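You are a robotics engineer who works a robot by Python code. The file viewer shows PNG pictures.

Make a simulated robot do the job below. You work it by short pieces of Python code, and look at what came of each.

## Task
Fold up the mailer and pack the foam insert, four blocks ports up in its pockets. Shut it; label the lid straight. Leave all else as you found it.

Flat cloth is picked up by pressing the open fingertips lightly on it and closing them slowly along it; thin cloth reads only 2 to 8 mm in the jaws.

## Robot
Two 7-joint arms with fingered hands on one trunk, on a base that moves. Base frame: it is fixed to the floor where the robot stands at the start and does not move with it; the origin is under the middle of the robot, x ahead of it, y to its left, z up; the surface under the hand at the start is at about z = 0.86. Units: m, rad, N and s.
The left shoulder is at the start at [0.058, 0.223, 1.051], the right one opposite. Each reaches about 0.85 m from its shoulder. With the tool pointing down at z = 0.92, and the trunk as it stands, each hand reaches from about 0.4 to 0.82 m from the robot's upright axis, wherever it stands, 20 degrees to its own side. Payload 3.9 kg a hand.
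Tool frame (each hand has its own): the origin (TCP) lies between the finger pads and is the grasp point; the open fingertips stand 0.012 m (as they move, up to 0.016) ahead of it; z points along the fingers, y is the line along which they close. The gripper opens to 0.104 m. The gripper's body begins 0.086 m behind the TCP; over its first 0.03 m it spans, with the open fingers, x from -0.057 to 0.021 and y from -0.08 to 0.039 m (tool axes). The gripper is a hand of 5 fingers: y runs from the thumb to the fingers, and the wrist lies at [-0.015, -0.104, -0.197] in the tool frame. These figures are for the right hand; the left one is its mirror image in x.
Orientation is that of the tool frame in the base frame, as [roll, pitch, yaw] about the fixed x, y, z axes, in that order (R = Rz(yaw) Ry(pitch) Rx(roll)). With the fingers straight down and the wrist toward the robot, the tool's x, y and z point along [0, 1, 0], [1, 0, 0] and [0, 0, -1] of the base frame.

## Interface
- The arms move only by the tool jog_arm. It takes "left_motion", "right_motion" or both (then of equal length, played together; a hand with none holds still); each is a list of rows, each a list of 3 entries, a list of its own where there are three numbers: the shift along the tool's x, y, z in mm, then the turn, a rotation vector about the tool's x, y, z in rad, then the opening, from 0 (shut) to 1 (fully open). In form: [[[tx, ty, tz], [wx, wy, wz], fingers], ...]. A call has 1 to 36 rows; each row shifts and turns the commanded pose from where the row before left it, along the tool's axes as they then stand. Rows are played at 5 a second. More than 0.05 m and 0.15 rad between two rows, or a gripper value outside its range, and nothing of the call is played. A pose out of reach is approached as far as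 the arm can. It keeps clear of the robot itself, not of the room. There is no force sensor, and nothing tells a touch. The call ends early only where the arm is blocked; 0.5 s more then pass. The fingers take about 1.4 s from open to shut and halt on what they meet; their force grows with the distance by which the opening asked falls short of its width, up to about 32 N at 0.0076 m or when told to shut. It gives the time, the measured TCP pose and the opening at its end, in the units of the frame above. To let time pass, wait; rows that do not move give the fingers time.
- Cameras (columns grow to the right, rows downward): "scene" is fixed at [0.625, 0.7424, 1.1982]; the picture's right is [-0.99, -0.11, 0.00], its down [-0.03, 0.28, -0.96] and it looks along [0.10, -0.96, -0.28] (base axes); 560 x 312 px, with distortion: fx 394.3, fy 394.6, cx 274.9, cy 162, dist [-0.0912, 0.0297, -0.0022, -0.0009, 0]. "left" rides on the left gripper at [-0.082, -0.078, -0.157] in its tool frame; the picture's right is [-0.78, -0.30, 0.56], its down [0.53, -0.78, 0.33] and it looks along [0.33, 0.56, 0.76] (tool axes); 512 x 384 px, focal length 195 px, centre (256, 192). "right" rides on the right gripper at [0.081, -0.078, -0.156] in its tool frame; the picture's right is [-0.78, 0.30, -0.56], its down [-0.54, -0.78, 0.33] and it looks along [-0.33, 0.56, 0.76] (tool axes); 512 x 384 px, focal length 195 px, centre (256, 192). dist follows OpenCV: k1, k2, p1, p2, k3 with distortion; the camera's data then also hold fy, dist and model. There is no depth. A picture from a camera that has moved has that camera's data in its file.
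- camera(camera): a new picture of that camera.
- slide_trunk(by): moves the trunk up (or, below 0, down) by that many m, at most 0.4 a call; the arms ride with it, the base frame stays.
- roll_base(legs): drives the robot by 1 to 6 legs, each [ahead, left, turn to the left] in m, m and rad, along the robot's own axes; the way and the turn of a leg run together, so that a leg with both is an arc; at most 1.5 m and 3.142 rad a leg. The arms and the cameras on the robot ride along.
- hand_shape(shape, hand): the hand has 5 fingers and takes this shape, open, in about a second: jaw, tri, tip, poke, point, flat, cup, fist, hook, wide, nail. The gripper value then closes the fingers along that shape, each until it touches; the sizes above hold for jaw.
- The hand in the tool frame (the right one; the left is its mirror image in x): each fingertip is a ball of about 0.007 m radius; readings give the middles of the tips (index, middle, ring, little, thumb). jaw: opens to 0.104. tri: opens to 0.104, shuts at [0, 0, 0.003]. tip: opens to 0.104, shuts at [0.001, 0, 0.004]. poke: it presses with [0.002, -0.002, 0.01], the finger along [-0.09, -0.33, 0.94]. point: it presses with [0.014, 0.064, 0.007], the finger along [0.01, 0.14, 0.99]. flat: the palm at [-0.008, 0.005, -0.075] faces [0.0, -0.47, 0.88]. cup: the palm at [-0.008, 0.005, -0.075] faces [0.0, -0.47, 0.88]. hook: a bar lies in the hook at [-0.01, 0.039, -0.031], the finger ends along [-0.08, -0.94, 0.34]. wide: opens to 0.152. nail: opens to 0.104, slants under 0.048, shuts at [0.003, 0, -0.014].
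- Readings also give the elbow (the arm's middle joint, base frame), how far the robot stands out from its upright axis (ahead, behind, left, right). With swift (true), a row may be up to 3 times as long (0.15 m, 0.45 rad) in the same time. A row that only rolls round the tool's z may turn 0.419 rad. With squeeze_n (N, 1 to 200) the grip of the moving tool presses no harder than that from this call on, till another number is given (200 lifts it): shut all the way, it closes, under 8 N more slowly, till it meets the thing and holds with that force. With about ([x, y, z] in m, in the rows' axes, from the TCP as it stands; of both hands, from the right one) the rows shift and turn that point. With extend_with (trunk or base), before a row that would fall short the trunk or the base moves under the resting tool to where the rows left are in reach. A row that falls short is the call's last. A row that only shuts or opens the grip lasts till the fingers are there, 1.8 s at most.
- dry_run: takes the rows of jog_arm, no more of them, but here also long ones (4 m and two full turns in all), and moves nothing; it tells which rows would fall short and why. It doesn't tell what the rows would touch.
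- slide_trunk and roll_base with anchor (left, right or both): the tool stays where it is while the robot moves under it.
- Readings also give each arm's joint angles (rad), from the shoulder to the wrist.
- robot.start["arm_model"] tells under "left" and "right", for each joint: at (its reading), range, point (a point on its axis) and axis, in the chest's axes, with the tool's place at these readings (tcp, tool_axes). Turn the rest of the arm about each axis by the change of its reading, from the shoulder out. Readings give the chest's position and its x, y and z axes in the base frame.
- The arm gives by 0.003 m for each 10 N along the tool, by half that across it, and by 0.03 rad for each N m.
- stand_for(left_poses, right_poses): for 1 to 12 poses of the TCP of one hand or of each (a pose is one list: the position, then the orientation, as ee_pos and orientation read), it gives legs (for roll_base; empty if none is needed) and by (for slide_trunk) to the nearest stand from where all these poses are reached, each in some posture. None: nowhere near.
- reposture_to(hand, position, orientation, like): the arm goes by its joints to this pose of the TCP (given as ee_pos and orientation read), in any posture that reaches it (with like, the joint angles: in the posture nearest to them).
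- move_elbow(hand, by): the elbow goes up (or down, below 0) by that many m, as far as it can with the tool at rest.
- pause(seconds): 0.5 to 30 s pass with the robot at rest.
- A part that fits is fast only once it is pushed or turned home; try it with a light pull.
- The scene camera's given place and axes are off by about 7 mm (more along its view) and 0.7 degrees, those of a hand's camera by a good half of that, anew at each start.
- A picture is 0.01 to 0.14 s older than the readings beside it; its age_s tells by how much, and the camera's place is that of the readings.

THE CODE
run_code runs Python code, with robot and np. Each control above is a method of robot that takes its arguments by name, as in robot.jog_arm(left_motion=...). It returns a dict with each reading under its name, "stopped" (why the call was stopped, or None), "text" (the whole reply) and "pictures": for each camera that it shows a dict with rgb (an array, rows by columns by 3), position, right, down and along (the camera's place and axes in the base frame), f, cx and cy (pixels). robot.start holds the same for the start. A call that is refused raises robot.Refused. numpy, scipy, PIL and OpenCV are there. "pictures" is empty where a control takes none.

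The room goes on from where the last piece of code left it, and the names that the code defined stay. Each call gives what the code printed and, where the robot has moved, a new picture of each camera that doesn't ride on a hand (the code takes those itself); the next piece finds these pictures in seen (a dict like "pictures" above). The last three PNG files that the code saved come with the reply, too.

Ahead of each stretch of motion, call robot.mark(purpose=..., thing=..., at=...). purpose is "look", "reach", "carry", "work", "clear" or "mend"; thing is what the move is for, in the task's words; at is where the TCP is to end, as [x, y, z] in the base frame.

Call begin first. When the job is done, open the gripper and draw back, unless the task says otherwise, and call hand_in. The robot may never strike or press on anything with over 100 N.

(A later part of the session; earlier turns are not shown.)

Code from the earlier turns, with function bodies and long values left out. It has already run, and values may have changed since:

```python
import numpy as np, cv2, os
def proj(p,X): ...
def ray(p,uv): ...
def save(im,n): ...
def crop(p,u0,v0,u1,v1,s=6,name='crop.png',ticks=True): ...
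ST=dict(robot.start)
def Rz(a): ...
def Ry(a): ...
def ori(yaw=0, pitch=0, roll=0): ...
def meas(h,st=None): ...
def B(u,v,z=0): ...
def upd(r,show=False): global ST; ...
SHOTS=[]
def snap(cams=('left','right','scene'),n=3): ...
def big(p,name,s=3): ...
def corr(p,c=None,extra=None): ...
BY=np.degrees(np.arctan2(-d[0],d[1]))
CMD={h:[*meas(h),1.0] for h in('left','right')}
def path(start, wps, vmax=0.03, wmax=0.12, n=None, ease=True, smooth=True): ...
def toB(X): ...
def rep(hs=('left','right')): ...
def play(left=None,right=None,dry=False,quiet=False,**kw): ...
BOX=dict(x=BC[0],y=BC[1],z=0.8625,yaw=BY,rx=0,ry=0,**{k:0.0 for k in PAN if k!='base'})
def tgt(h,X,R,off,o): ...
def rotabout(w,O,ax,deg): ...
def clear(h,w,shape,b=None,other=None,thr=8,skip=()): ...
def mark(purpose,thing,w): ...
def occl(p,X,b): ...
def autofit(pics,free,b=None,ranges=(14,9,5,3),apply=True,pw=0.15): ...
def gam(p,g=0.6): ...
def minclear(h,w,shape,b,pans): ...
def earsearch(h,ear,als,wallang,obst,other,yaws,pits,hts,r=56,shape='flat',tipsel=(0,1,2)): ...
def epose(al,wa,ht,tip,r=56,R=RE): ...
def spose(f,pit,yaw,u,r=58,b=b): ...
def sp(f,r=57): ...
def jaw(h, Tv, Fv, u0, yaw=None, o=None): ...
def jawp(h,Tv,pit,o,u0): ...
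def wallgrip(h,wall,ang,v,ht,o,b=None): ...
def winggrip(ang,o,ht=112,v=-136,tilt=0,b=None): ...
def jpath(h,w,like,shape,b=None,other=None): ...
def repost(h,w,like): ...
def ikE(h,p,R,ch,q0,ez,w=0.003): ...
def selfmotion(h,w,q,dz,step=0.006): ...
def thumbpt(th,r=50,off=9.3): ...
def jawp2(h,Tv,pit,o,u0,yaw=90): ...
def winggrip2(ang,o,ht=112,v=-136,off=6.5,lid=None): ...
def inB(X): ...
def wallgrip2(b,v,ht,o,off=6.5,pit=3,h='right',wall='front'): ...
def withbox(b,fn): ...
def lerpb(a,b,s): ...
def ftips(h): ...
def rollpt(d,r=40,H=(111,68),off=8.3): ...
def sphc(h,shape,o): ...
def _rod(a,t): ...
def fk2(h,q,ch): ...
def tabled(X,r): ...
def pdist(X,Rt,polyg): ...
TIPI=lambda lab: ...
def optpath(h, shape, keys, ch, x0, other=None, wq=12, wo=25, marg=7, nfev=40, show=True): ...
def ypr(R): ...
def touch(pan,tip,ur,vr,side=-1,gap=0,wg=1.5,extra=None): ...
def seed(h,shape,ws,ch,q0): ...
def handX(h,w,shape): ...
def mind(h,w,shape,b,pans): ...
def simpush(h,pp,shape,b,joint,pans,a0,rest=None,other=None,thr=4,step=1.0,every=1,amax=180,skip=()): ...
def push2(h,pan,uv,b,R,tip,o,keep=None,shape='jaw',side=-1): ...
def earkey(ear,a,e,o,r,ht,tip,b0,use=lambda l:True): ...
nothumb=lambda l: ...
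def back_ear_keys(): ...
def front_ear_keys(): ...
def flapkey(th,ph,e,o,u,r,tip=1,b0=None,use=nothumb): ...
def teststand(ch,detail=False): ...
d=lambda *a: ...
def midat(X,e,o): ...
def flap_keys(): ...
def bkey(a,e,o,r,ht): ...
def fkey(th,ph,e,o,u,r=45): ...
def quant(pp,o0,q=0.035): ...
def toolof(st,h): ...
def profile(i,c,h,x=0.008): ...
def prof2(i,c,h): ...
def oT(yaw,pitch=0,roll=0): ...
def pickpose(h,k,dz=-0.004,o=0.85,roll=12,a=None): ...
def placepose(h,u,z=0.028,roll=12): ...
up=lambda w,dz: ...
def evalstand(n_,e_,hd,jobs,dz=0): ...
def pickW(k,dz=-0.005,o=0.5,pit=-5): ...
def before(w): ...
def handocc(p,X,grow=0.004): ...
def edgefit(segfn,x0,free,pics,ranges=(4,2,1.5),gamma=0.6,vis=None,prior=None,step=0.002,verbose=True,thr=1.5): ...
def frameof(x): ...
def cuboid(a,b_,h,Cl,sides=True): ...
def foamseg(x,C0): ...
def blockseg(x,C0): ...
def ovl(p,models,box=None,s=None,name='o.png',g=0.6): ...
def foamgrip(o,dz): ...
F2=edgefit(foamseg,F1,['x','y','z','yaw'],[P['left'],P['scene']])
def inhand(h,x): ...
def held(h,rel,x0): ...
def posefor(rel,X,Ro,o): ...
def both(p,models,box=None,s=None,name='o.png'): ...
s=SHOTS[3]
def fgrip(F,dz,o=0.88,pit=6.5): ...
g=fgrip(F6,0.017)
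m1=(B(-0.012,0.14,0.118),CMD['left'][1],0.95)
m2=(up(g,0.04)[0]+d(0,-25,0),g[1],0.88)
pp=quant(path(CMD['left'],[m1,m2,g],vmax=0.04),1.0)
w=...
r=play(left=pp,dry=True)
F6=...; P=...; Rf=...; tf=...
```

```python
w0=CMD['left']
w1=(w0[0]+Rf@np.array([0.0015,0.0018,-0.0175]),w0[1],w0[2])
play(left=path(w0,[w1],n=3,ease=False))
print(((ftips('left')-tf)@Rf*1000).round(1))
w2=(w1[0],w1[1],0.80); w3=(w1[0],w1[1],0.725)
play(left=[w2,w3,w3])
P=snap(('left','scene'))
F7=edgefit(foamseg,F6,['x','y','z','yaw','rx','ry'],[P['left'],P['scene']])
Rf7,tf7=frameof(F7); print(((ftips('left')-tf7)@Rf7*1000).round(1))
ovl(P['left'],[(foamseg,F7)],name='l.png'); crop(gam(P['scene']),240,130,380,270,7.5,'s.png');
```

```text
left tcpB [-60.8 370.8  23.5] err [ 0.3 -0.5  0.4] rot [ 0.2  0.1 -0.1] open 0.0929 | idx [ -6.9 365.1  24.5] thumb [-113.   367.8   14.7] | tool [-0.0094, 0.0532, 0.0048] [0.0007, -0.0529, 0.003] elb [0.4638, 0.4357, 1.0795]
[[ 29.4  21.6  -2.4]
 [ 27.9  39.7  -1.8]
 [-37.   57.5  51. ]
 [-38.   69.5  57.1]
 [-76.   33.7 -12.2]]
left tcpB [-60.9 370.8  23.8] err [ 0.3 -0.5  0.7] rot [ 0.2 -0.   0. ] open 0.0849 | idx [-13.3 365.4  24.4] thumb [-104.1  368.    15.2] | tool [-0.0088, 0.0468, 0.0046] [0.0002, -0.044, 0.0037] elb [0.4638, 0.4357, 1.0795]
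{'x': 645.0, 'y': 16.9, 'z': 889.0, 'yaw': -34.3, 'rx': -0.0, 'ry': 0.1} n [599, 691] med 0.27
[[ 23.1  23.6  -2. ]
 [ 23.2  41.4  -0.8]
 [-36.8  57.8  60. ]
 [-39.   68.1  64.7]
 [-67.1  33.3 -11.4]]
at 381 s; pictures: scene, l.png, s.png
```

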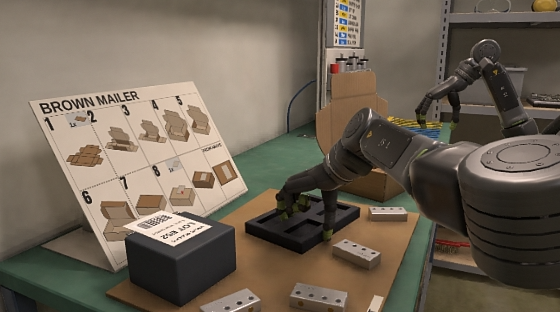

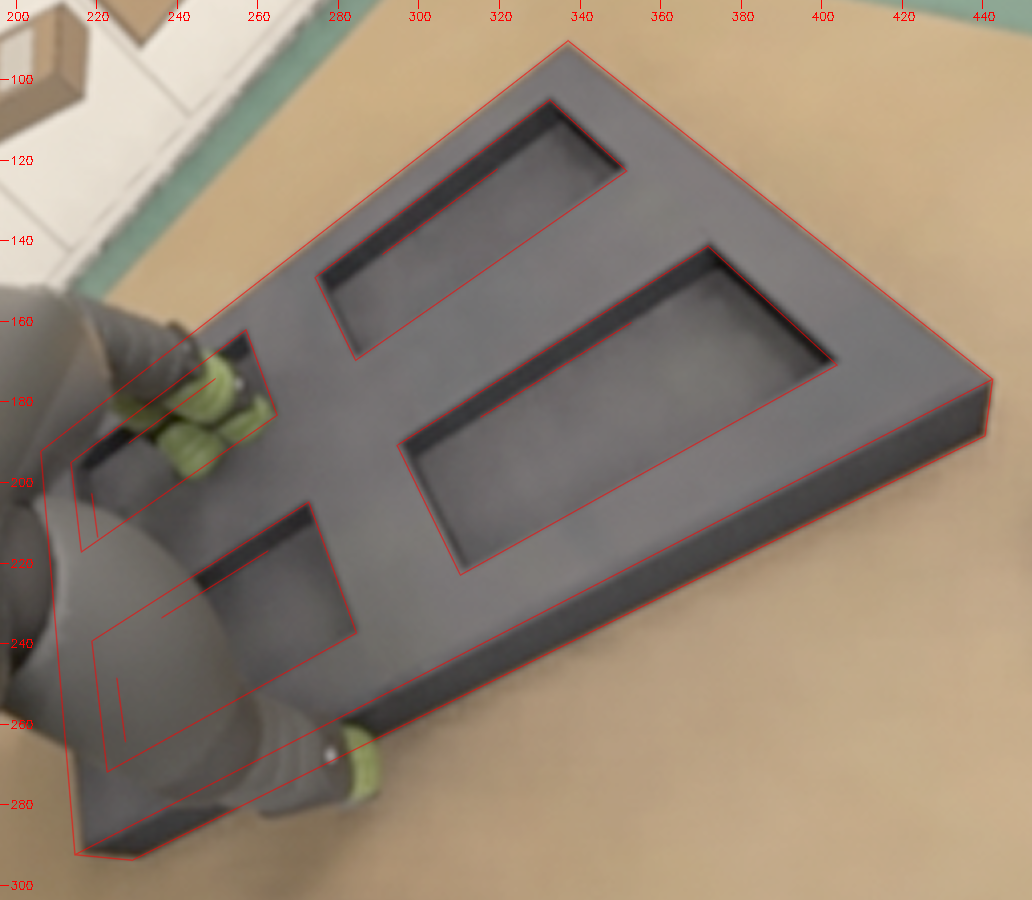

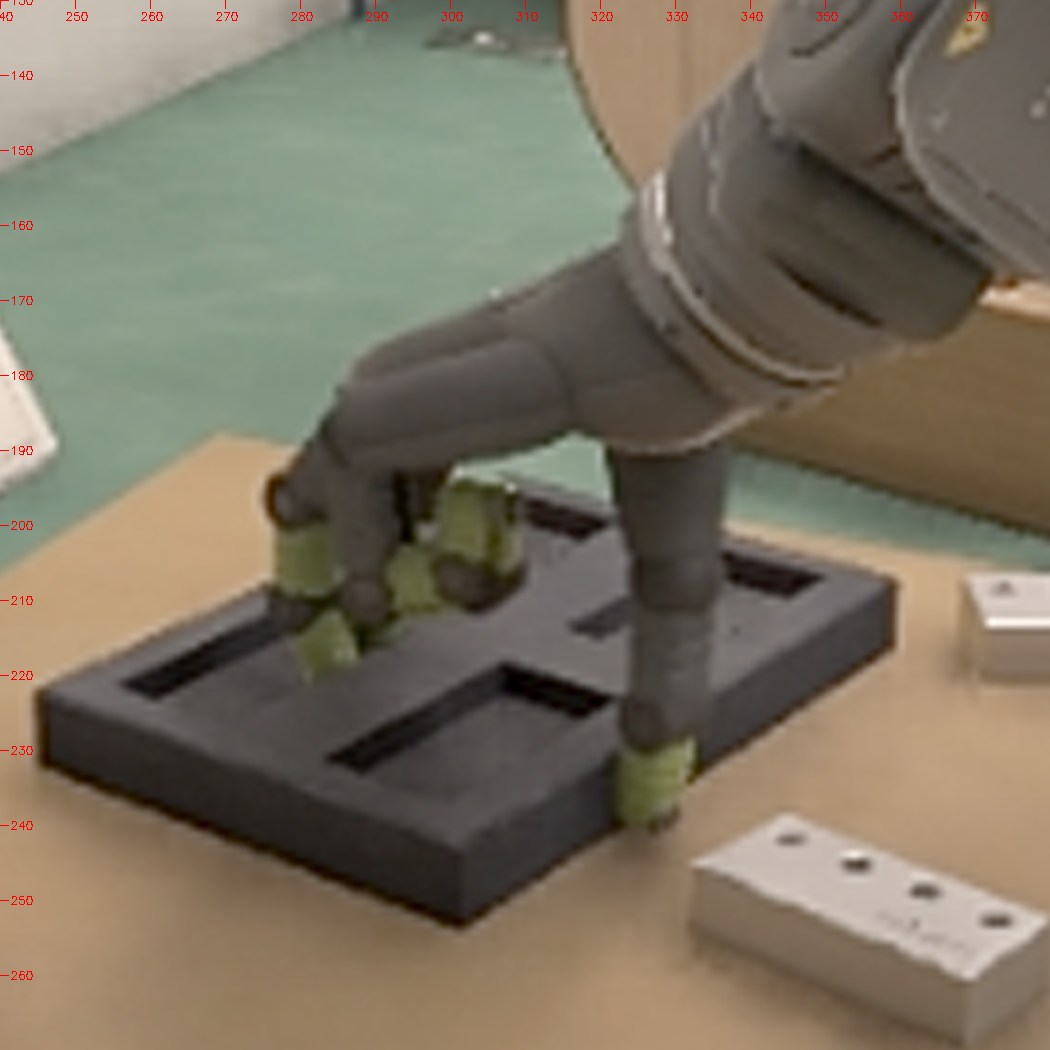

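```python
def tipov(p,h,box,s,name):
    q=corr(p); im=crop(gam(p),*box,s,None)
    for X,rr in zip(ftips(h),(0.007,0.007,0.007,0.007,0.008)):
        uv=(proj(q,X)[0]-box[:2])*s; dist=(X-q['position'])@q['along']
        cv2.circle(im,tuple(np.round(uv).astype(int)),int(rr/dist*q['f']*s),(255,0,0),1,cv2.LINE_AA)
    save(im,name)
tipov(P['left'],'left',(210,150,320,300),7,'l.png'); tipov(P['scene'],'left',(265,185,345,250),13,'s.png')
print(ST['text'])
```

```text
time: 380.7
left_ee_pos: [0.6438, 0.0574, 0.8863]
left_orientation: [3.03, -0.004, 0.965]
left_opening: 0.0849
left_shape: tri
left_fingertips: [[-0.0088, 0.0468, 0.0046], [0.009, 0.0469, 0.0034], [0.0252, -0.0059, -0.0637], [0.0355, -0.0076, -0.0686], [0.0002, -0.044, 0.0037]]
left_joint angles: [1.129, 0.885, -1.283, 1.84, 0.681, -1.038, 0.916]
left_elbow: [0.4638, 0.4357, 1.0795]
right_ee_pos: [0.2906, -0.3856, 0.9962]
right_orientation: [3.136, 0.001, 1.433]
right_opening: 0.0616
right_shape: jaw
right_fingertips: [[0.0058, 0.0371, 0.0038], [-0.0113, 0.0387, 0.0044], [-0.0279, 0.038, 0.0001], [-0.0428, 0.0398, -0.0116], [-0.0003, -0.0393, 0.0033]]
right_joint angles: [0.494, 0.527, 0.319, 2.115, -2.316, 2.007, 3.014]
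right_elbow: [0.0422, -0.3135, 0.9373]
left joints allow a turn about the tool's z of: [3.316, -2.443]
trunk travel left (down, up): [-0.293, 0.098]
robot x, y, heading: [0.0662, 0.1071, -0.45]
stands out: [0.614, 0.371, 0.538, 0.463]
chest position: [0.0492, 0.1165, 1.178]
chest axes: [[0.902, -0.4301, -0.0372], [0.4304, 0.9026, 0.0001], [0.0336, -0.0161, 0.9993]]
at 381 s; pictures: l.png, s.png
```

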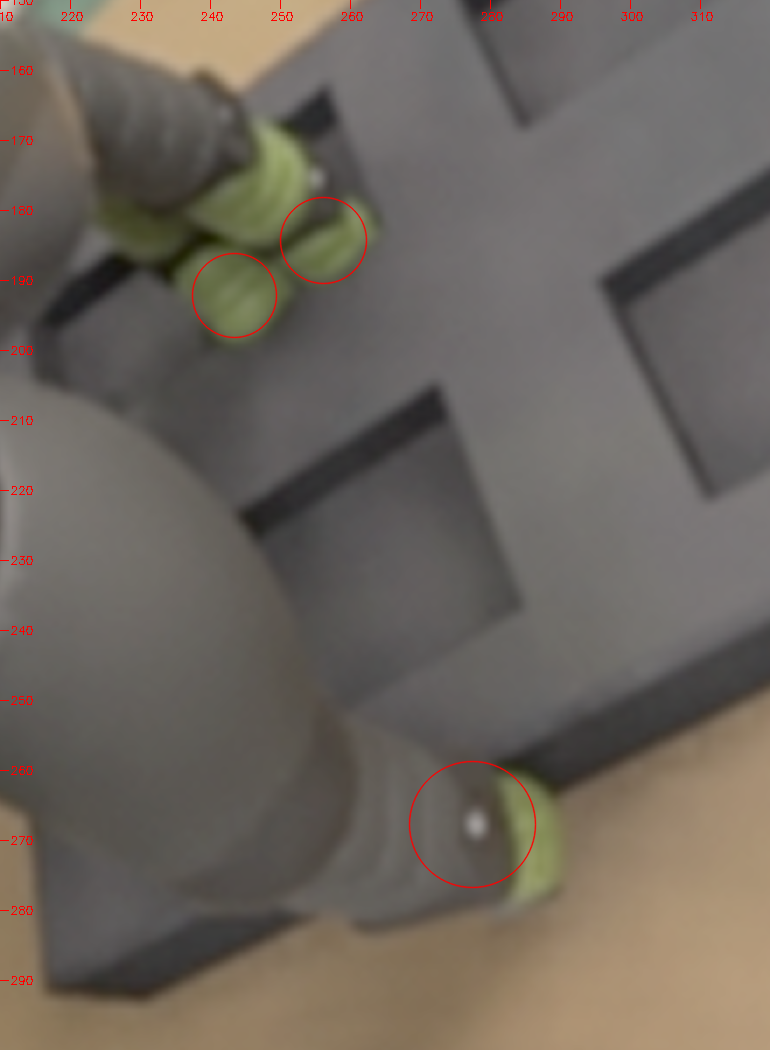

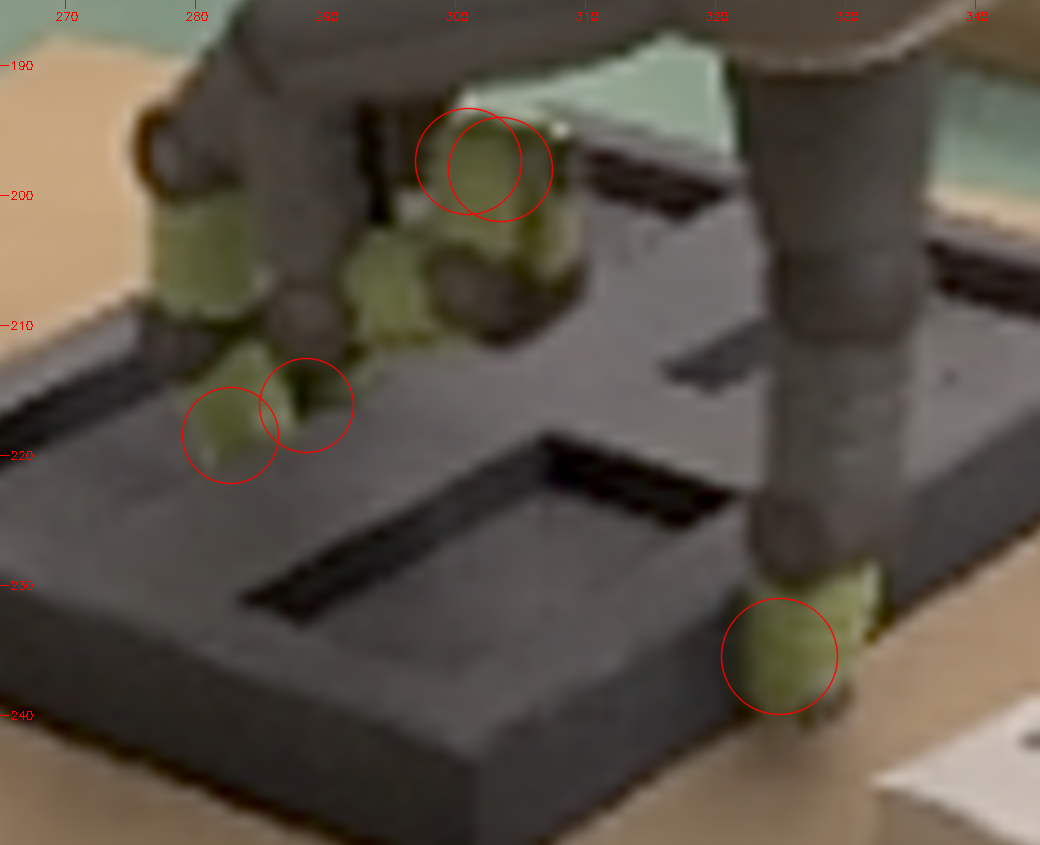

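```python
w0=CMD['left']; rel0=inhand('left',F7)
mark('carry','foam insert',B(-0.02,0.03,0.03))
w1=up(w0,0.006); w2=(w0[0]+d(0,-4,24),w0[1],w0[2])
play(left=[w1,(w0[0]+d(0,-1,15),w0[1],w0[2]),w2])
P=snap(('left','scene'))
F8=edgefit(foamseg,held('left',rel0,F7),['x','y','z','yaw','rx','ry'],[P['left'],P['scene']],ranges=(8,4,2,1.5))
print('expected',{k:round(float(v),4) for k,v in held('left',rel0,F7).items() if k in('x','y','z','yaw','rx','ry')})
Rf8,tf8=frameof(F8); print(((ftips('left')-tf8)@Rf8*1000).round(1))
ovl(P['left'],[(foamseg,F8)],name='l.png'); crop(gam(P['scene']),240,130,380,270,7.5,'s.png');
```

```text
left tcpB [-60.5 366.9  48. ] err [ 0.6 -0.4  0.9] rot [ 0.2  0.1 -0.1] open 0.085 | idx [-13.  361.4  48.5] thumb [-103.8  362.6   37.9] | tool [-0.0088, 0.0468, 0.0046] [-0.0013, -0.0443, 0.0053] elb [0.4706, 0.4325, 1.0938]
{'x': 643.7, 'y': 13.7, 'z': 914.0, 'yaw': -33.8, 'rx': -0.8, 'ry': 0.1} n [600, 713] med 0.28
expected {'x': 0.6428, 'y': 0.0136, 'z': 0.9132, 'yaw': -34.4393, 'rx': -0.1202, 'ry': 0.2573}
[[ 22.7  22.8  -2.6]
 [ 22.1  40.4  -2.1]
 [-35.4  56.5  62.3]
 [-36.7  68.5  65.6]
 [-67.6  32.1 -13.3]]
at 382 s; pictures: scene, l.png, s.png
```

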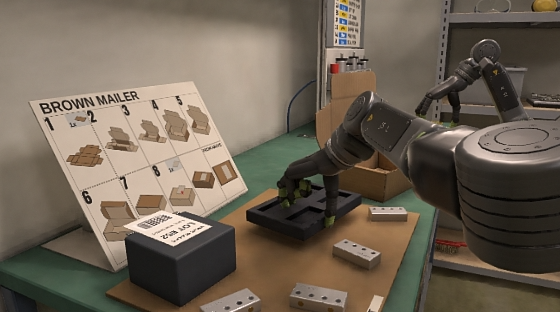

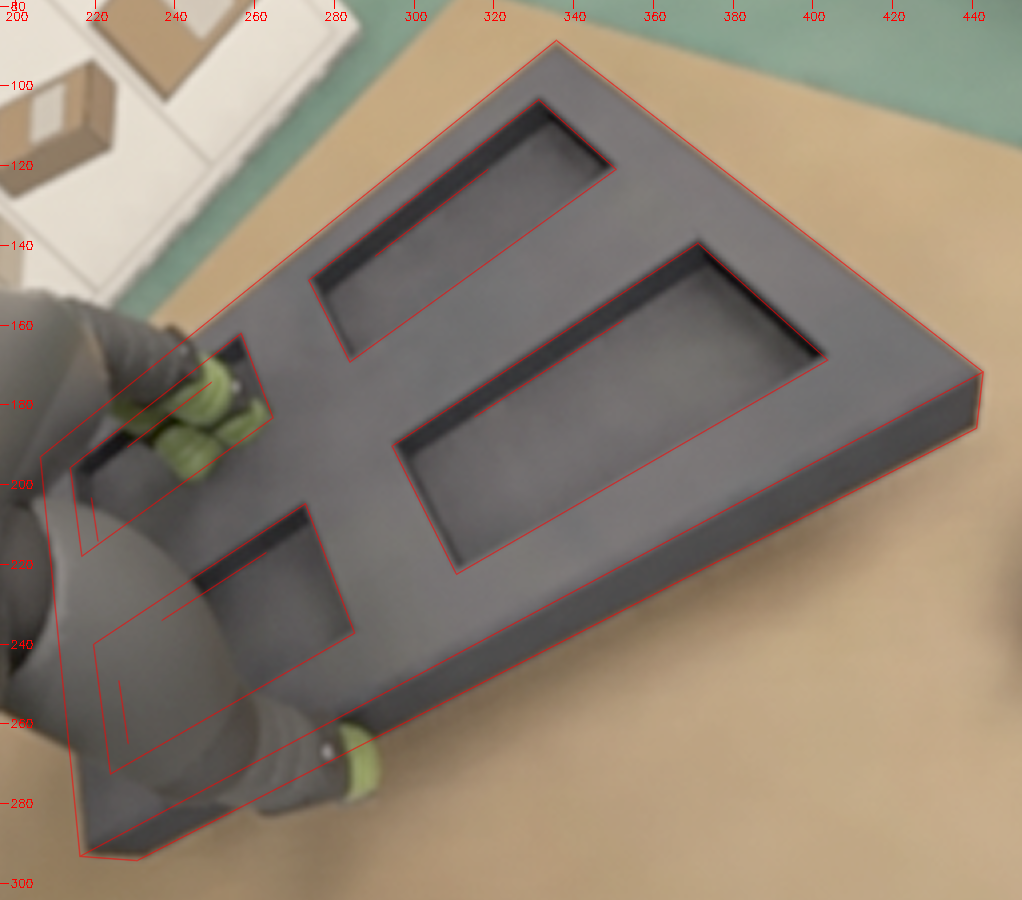

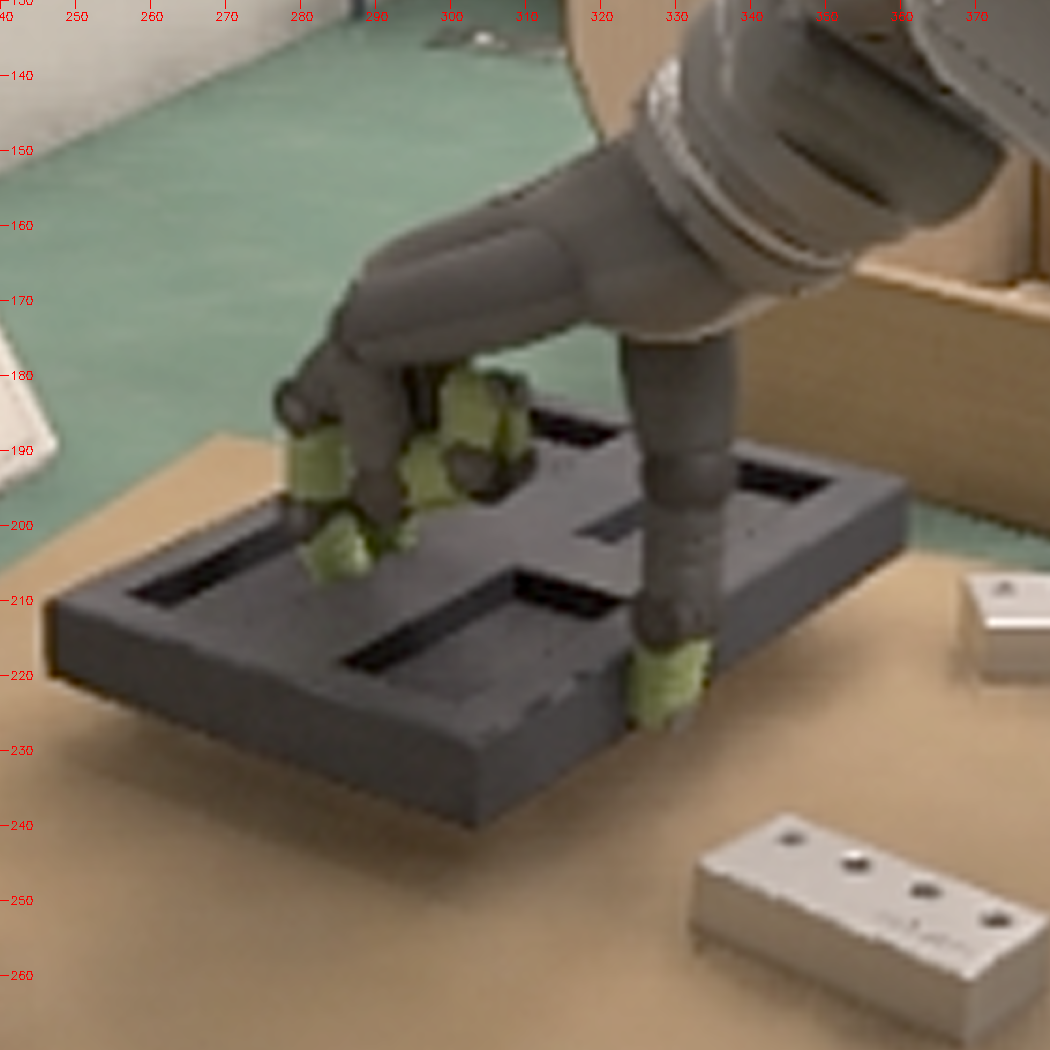

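```python
q=corr(P['scene']); im=gam(P['scene']).astype(float)
def onplane(q,uv,O,n):
    dd=ray(q,uv); t=((O-q['position'])@n)/(dd@n); return q['position']+dd*t[:,None]
TH=[]
for y,xl,xr in [(222,324.2,334.2),(217,324.5,335),(213,324.7,336.3),(205,325.5,336.2),(196,325.7,337.3),(188,324.7,337.5),(178,323,338.3)]:
    X=onplane(q,[[(xl+xr)/2,y]],tf8+Rf8@[0,0.032,0],Rf8[:,1])[0]; rr=(xr-xl)/2*((X-q['position'])@q['along'])/q['f']
    L=(X-tf8)@Rf8; TH.append(np.r_[L,rr]); print((L*1000).round(1),round(rr*1000,1),'outer',round((L[0]-rr)*1000,1))
TH=np.array(TH)
relF=inhand('left',F8)
for al in (0,4,6,8,10,12):
    Ro=Ry(al); cor=np.array([Ro@[a*0.0655,0,z] for a in(1,-1) for z in (0,-0.02)]); t=np.array([0.0735-cor[:,0].max(),0,0.0005-cor[:,2].min()])
    T_=TH[:,:3]@Ro.T+t; wall=-(0.07525+np.clip(T_[:,2],0,0.069)*np.tan(np.radians(90-BOX['front'])))
    cl=(T_[:,0]-TH[:,3]-wall)*1000
    print(al,'centre',(t*1000).round(1),'front edge z',((cor+t)[3,2]*1000).round(1),'thumb z',(T_[:,2]*1000).round(),'clear',cl.round(1),'final u',((cor+t)[1,0]*1000-65.5).round(1))
```

```text
[-72.   32.  -10.5] 8.8 outer -80.8
[-72.8  32.   -0.6] 9.2 outer -82.0
[-74.1  32.    7.3] 10.1 outer -84.2
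[-74.4  32.   22.5] 9.2 outer -83.6
[-75.2  32.   39.4] 9.9 outer -85.2
[-74.   32.   53.7] 10.9 outer -84.9
[-72.6  32.   71.5] 13.0 outer -85.6
0 centre [ 8.   0.  20.5] front edge z 0.5 thumb z [10. 20. 28. 43. 60. 74. 92.] clear [3.  2.3 0.5 1.9 1.3 2.1 1.4] final u 8.0
4 centre [ 8.2  0.  25. ] front edge z 9.6 thumb z [ 20.  29.  38.  53.  70.  84. 101.] clear [3.2 3.1 1.9 4.4 4.9 6.2 6.7] final u 6.6
6 centre [ 8.4  0.  27.2] front edge z 14.2 thumb z [ 24.  34.  42.  57.  74.  88. 106.] clear [3.5 3.8 2.9 5.8 6.7 8.5 9.7] final u 5.9
8 centre [ 8.6  0.  29.4] front edge z 18.7 thumb z [ 29.  39.  47.  62.  79.  93. 110.] clear [ 3.9  4.6  4.   7.5  8.7 10.9 12.7] final u 5.2
10 centre [ 9.   0.  31.6] front edge z 23.2 thumb z [ 34.  44.  52.  67.  83.  97. 115.] clear [ 4.6  5.6  5.2  9.2 10.8 13.5 15.9] final u 4.5
12 centre [ 9.4  0.  33.7] front edge z 27.7 thumb z [ 38.  48.  56.  71.  88. 102. 119.] clear [ 5.4  6.7  6.7 11.1 13.1 16.3 19.3] final u 3.8
at 382 s; pictures: none, as the robot has not moved
```

```python
o=CMD['left'][2]; AL=7
hov=posefor(relF,B(0.0065,0,0.107),Rz(BY)@Ry(AL),o)
m1=posefor(relF,B(-0.028,0.275,0.103),Rz(BY+3)@Ry(2),o)
m2=posefor(relF,B(-0.012,0.11,0.116),Rz(BY)@Ry(AL-1),o)
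pp=path(CMD['left'],[m1,m2,hov],vmax=0.035)
for w in pp:
    c=w[0]+w[1]@relF[1]; Ro=w[1]@relF[0]
    cor=np.array([c+Ro@[a*0.0655,b*0.0995,z] for a in(1,-1) for b in (1,-1) for z in(0,-0.02)]); cb=toB(cor)*1000
    print((toB(w[0])*1000).round(),'maxu',cb[:,0].max().round(),'v',cb[:,1].min().round(),'z',cb[:,2].min().round())
r=play(left=pp,dry=True)
if 'every row is in reach' in r['text']:
    play(left=pp)
    P=snap()
    F9=edgefit(foamseg,held('left',relF,F8),['x','y','z','yaw','rx','ry'],[P['left'],P['scene'],P['right']],ranges=(6,4,2,1.5))
    print('foam in box',inB(frameof(F9)[1]).round(1),F9['yaw']-BY)
    Rf9,tf9=frameof(F9); print(((ftips('left')-tf9)@Rf9*1000).round(1))
    both(P['left'],[(foamseg,F9)],name='l.png',s=2.4); both(P['right'],[(foamseg,F9)],name='r.png',box=(0,0,320,240),s=3.6); both(P['scene'],[(foamseg,F9)],name='s.png',box=(300,70,470,220),s=6);
```

```text
[-61. 362.  54.] maxu 40.0 v 227.0 z 35.0
[-59. 346.  73.] maxu 41.0 v 211.0 z 54.0
[-56. 321.  95.] maxu 42.0 v 187.0 z 75.0
[-53. 294. 103.] maxu 43.0 v 160.0 z 83.0
[-49. 262. 108.] maxu 45.0 v 129.0 z 86.0
[-46. 229. 112.] maxu 47.0 v 96.0 z 88.0
[-43. 194. 114.] maxu 49.0 v 62.0 z 90.0
[-39. 160. 115.] maxu 52.0 v 28.0 z 90.0
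[-34. 127. 115.] maxu 55.0 v -5.0 z 89.0
[-29.  94. 114.] maxu 60.0 v -38.0 z 87.0
[-23.  62. 111.] maxu 66.0 v -70.0 z 83.0
[-19.  40. 108.] maxu 70.0 v -92.0 z 80.0
[-18.  32. 107.] maxu 72.0 v -100.0 z 79.0
13 rows: ['every row is in reach']
left tcpB [-17.7  32.  108.1] err [ 0.2 -0.5  1.2] rot [ 0.3  0.2 -0.1] open 0.0849 | idx [ 28.9  22.2 102.6] thumb [-60.2  32.2 103.5] | tool [-0.0088, 0.0468, 0.0046] [-0.0008, -0.0425, 0.0053] elb [0.4567, 0.1378, 1.128]
{'x': 463.9, 'y': -274.0, 'z': 968.9, 'yaw': -39.1, 'rx': -0.2, 'ry': 7.1} n [596, 761, 758] med 0.38
foam in box [  6.8  -0.2 106.4] -0.2725513021398811
[[ 22.3  22.5  -0.9]
 [ 21.6  40.1  -0.4]
 [-35.7  55.7  64.4]
 [-36.9  67.6  67.7]
 [-66.3  32.1 -11. ]]
at 386 s; pictures: scene, l.png, r.png, s.png
```

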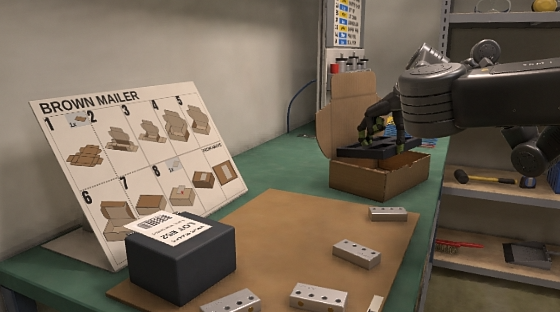

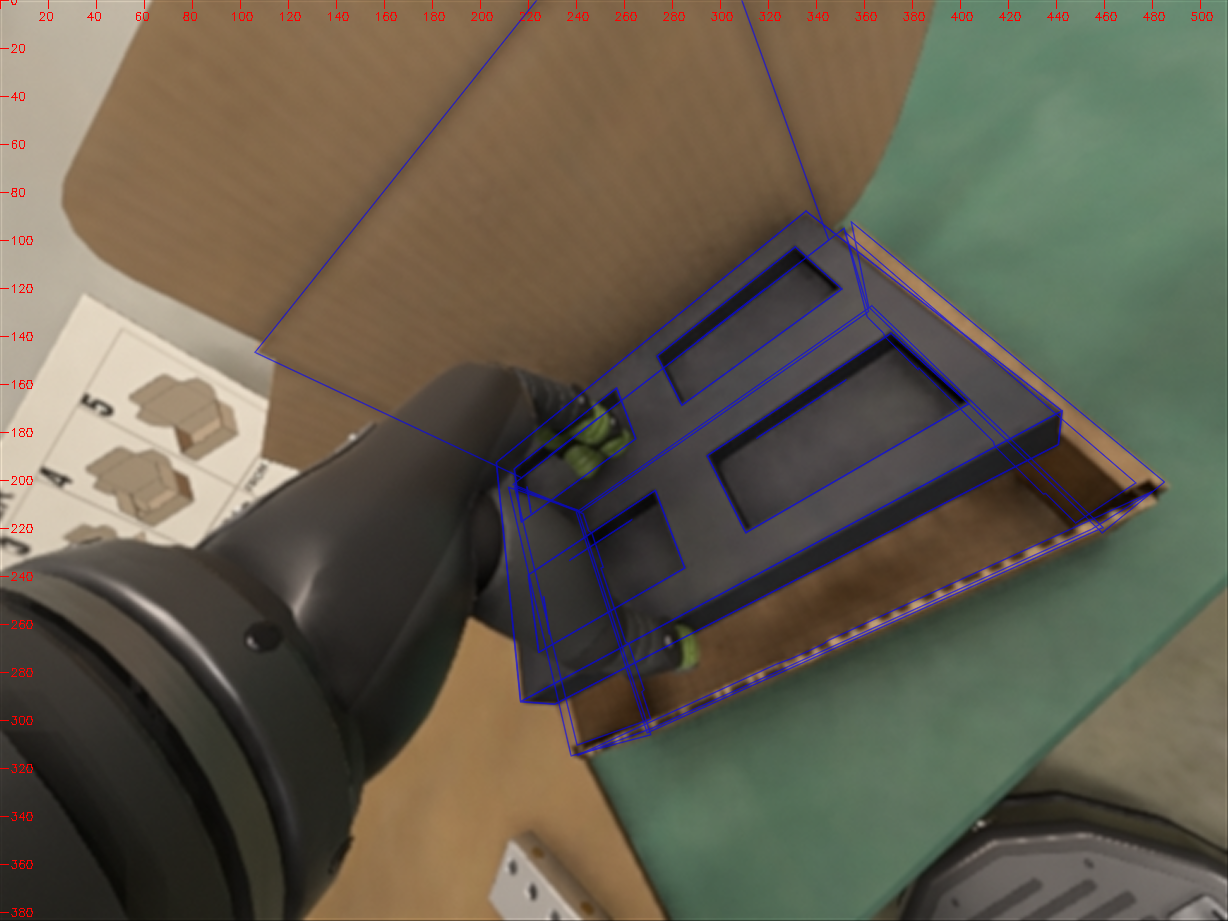

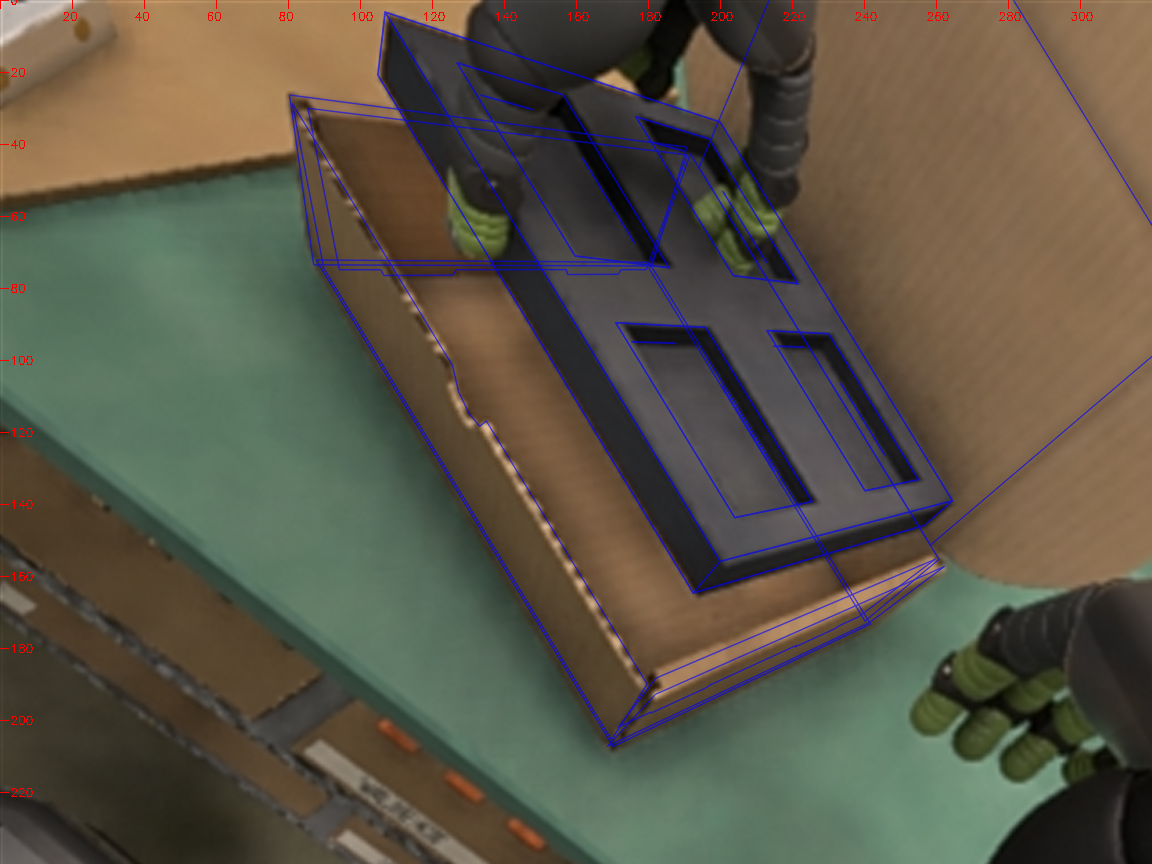

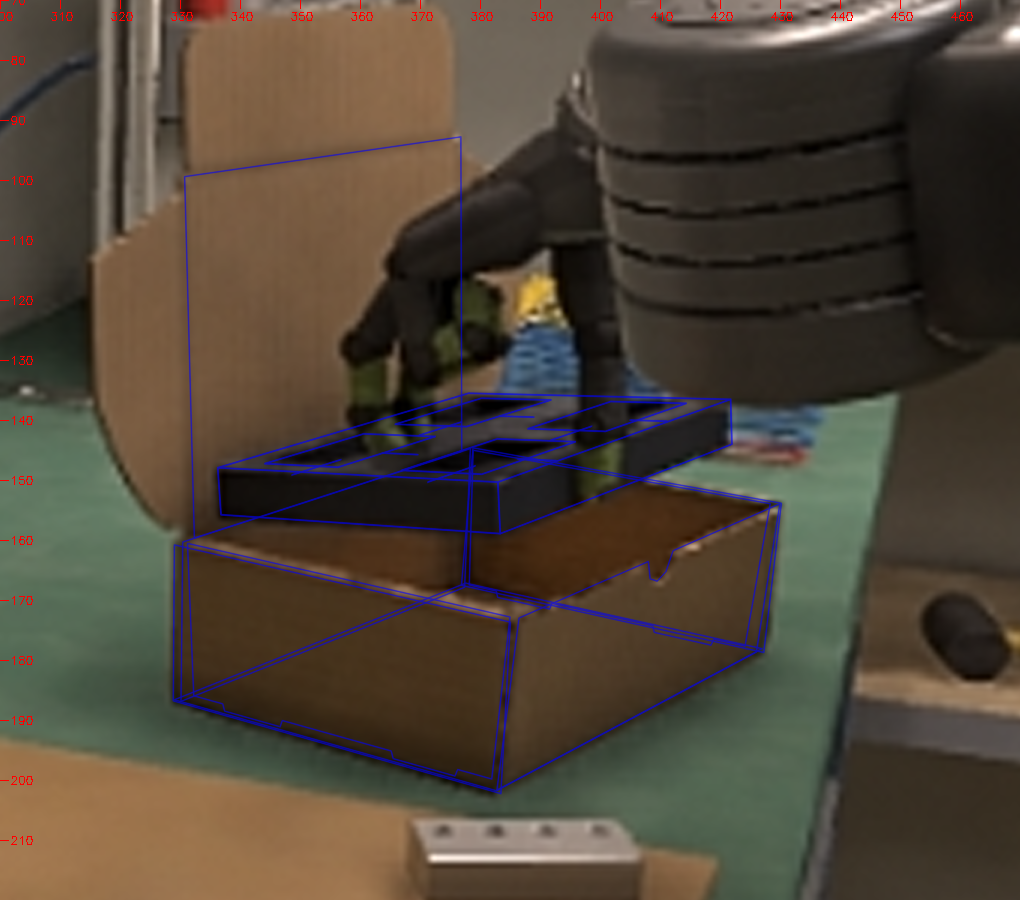

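```python
w0=CMD['left']; c9=inB(frameof(F9)[1])
w1=rotabout(w0,frameof(F9)[1],[0,0,1],0.2)
fin=(w1[0]+d(7.6-c9[0],-c9[1],28.0-c9[2]),w1[1],w1[2])
play(left=path(w0,[fin],vmax=0.018))
P=snap()
F10=edgefit(foamseg,held('left',inhand_prev:=(lambda p,R:(R.T@Rf9,R.T@(tf9-p)))(*meas('left',SHOTS[-2]['left']['st'])),F9),['x','y','z','yaw','rx','ry'],[P['left']],ranges=(3,2,1.5),prior={'z':3,'rx':2,'ry':2})
autofit([P['right'],P['scene']],['x','y','yaw'],ranges=(3,2))
print('foam in box',inB(frameof(F10)[1]).round(1),F10['yaw']-BY)
both(P['left'],[(foamseg,F10)],name='l.png',s=2.4); crop(gam(P['right']),60,0,300,230,4.5,'r.png'); crop(gam(P['scene']),300,70,470,220,6,'s.png');
```

```text
left tcpB [-16.5  33.3  30.2] err [0.6 0.7 1.7] rot [ 0.2  0.  -0.2] open 0.0842 | idx [30.  23.6 24.8] thumb [-60.8  35.4  27.1] | tool [-0.0088, 0.0468, 0.0046] [0.0012, -0.0443, 0.0037] elb [0.451, 0.1425, 1.0883]
{'x': 464.8, 'y': -274.4, 'z': 894.1, 'yaw': -39.6, 'rx': 0.4, 'ry': 6.9} n [597] med 0.23
{'x': 0.4592, 'y': -0.2705, 'yaw': -38.9} n 282 med 0.35 centre n,e [ 0.523  -0.1026]
foam in box [ 6.8  0.5 31.6] -0.6394190331425236
at 387 s; pictures: scene, l.png, r.png, s.png
```

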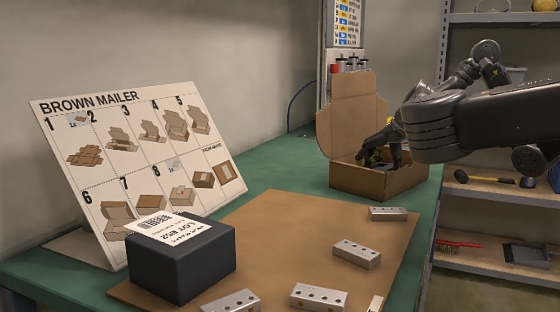

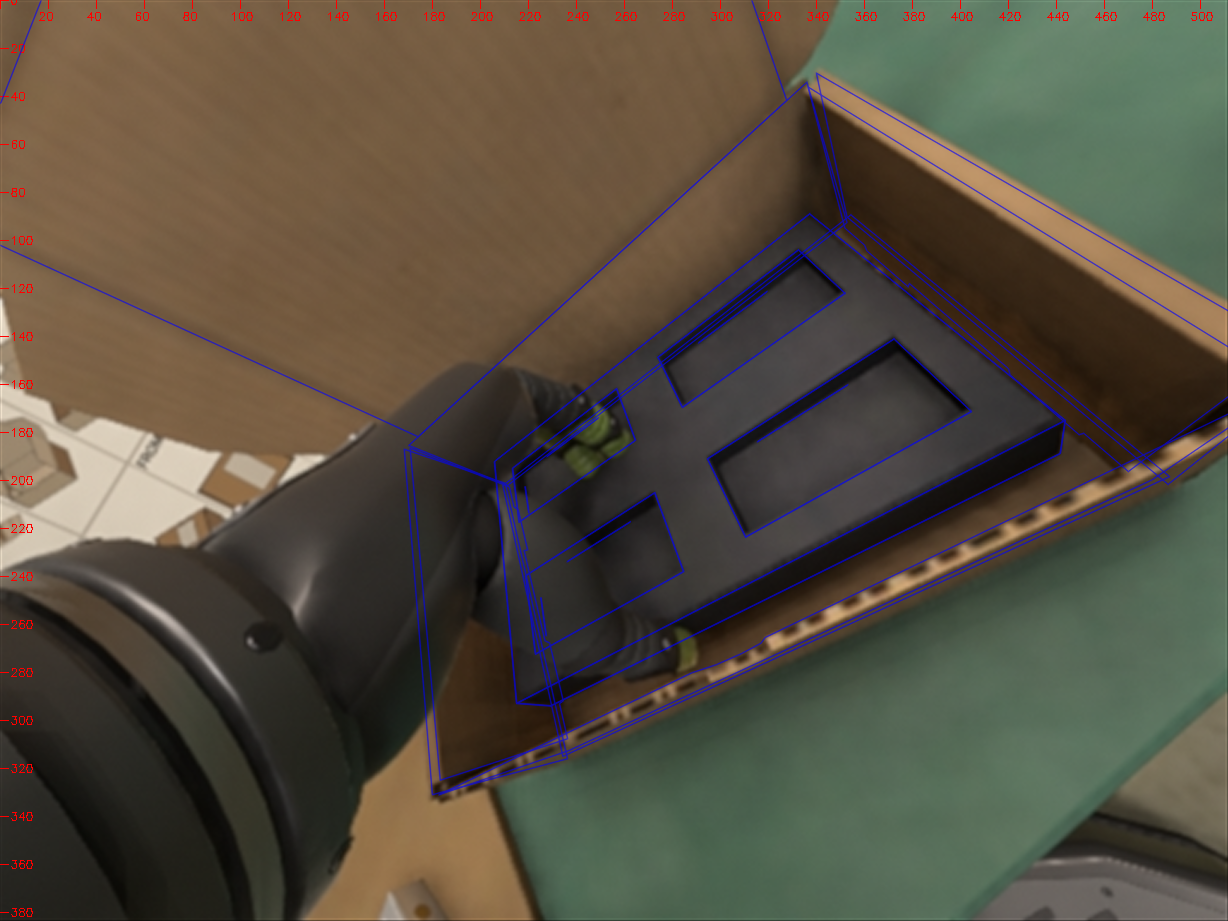

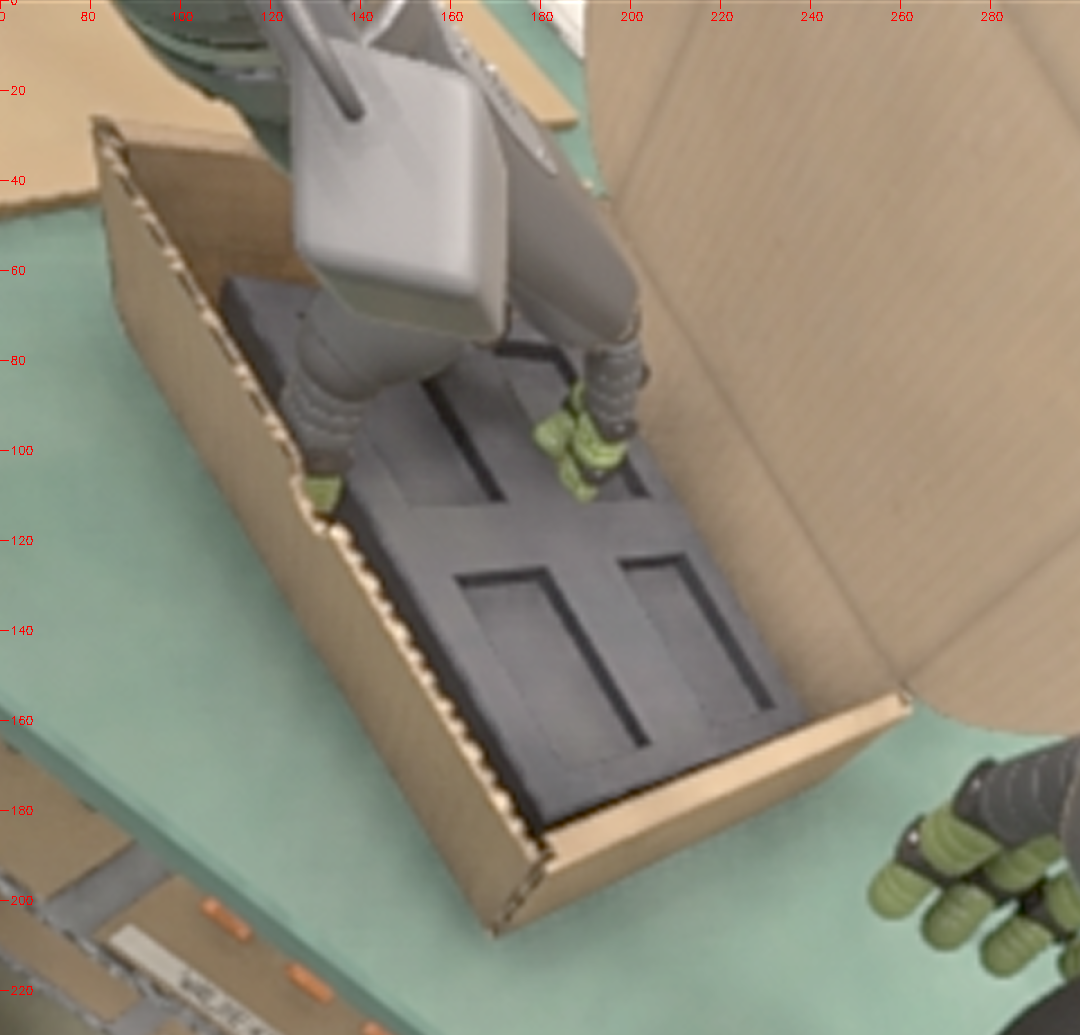

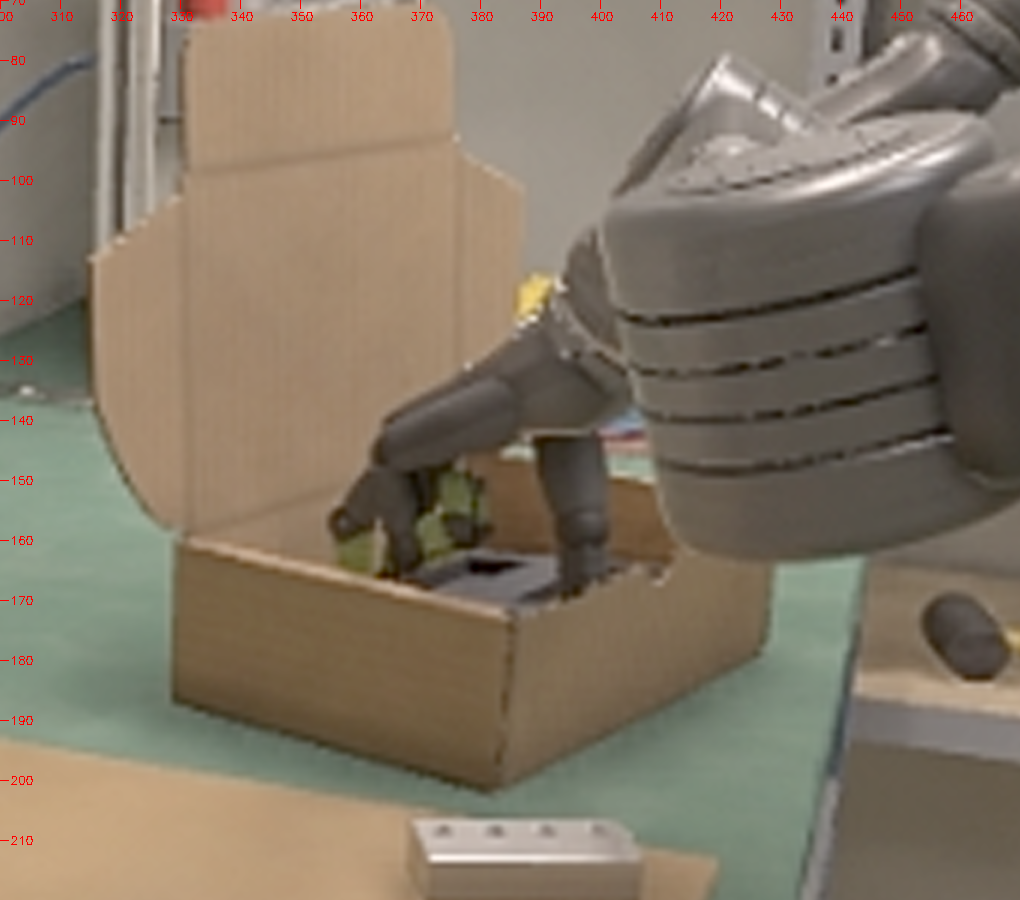

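```python
w0=CMD['left']
a=(w0[0]+d(0,0,-2),w0[1],w0[2]); b=(a[0]+d(0.8,0,0),w0[1],0.80); c=(a[0]+d(2,0,0),w0[1],0.86)
e1=(c[0]+d(1,0,12),w0[1],0.86); e2=(c[0]+d(2,4,75),w0[1],0.86)
mark('clear','foam insert',e2)
play(left=[a,b,c,c]+path(c,[e1,e2],vmax=0.022))
P=snap()
autofit([P['right'],P['scene'],P['left']],['x','y','yaw'],ranges=(3,2))
FB=dict(F10); cc=B(0.005,0,0.020); FB.update(x=cc[0],y=cc[1],z=cc[2],yaw=BY,rx=0.,ry=0.)
def visbox(p,X): return occl(p,X,BOX)
FB=edgefit(foamseg,FB,['x','y','z','yaw'],[P['left'],P['right']],ranges=(5,3,2,1.5),vis=visbox)
print('foam in box',inB(frameof(FB)[1]).round(1),FB['yaw']-BY)
both(P['left'],[(foamseg,FB)],name='l.png',s=2.4); both(P['right'],[(foamseg,FB)],name='r.png',box=(0,0,320,240),s=3.6);
```

```text
left tcpB [-13.3  36.7 100.3] err [ 0.8 -0.2 -1.2] rot [0.2 0.  0.3] open 0.0882 | idx [37.3 27.5 95.5] thumb [-67.   37.5  98.3] | tool [-0.0088, 0.0507, 0.004] [0.0003, -0.0537, 0.0027] elb [0.4608, 0.1379, 1.127]
{'x': 0.4593, 'y': -0.2701, 'yaw': -39.0} n 471 med 0.49 centre n,e [ 0.5229 -0.1022]
{'x': 465.5, 'y': -274.9, 'z': 883.9, 'yaw': -39.1} n [729, 801] med 0.21
foam in box [ 7.9  0.2 21.4] -0.03880767576427502
at 389 s; pictures: scene, l.png, r.png
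```

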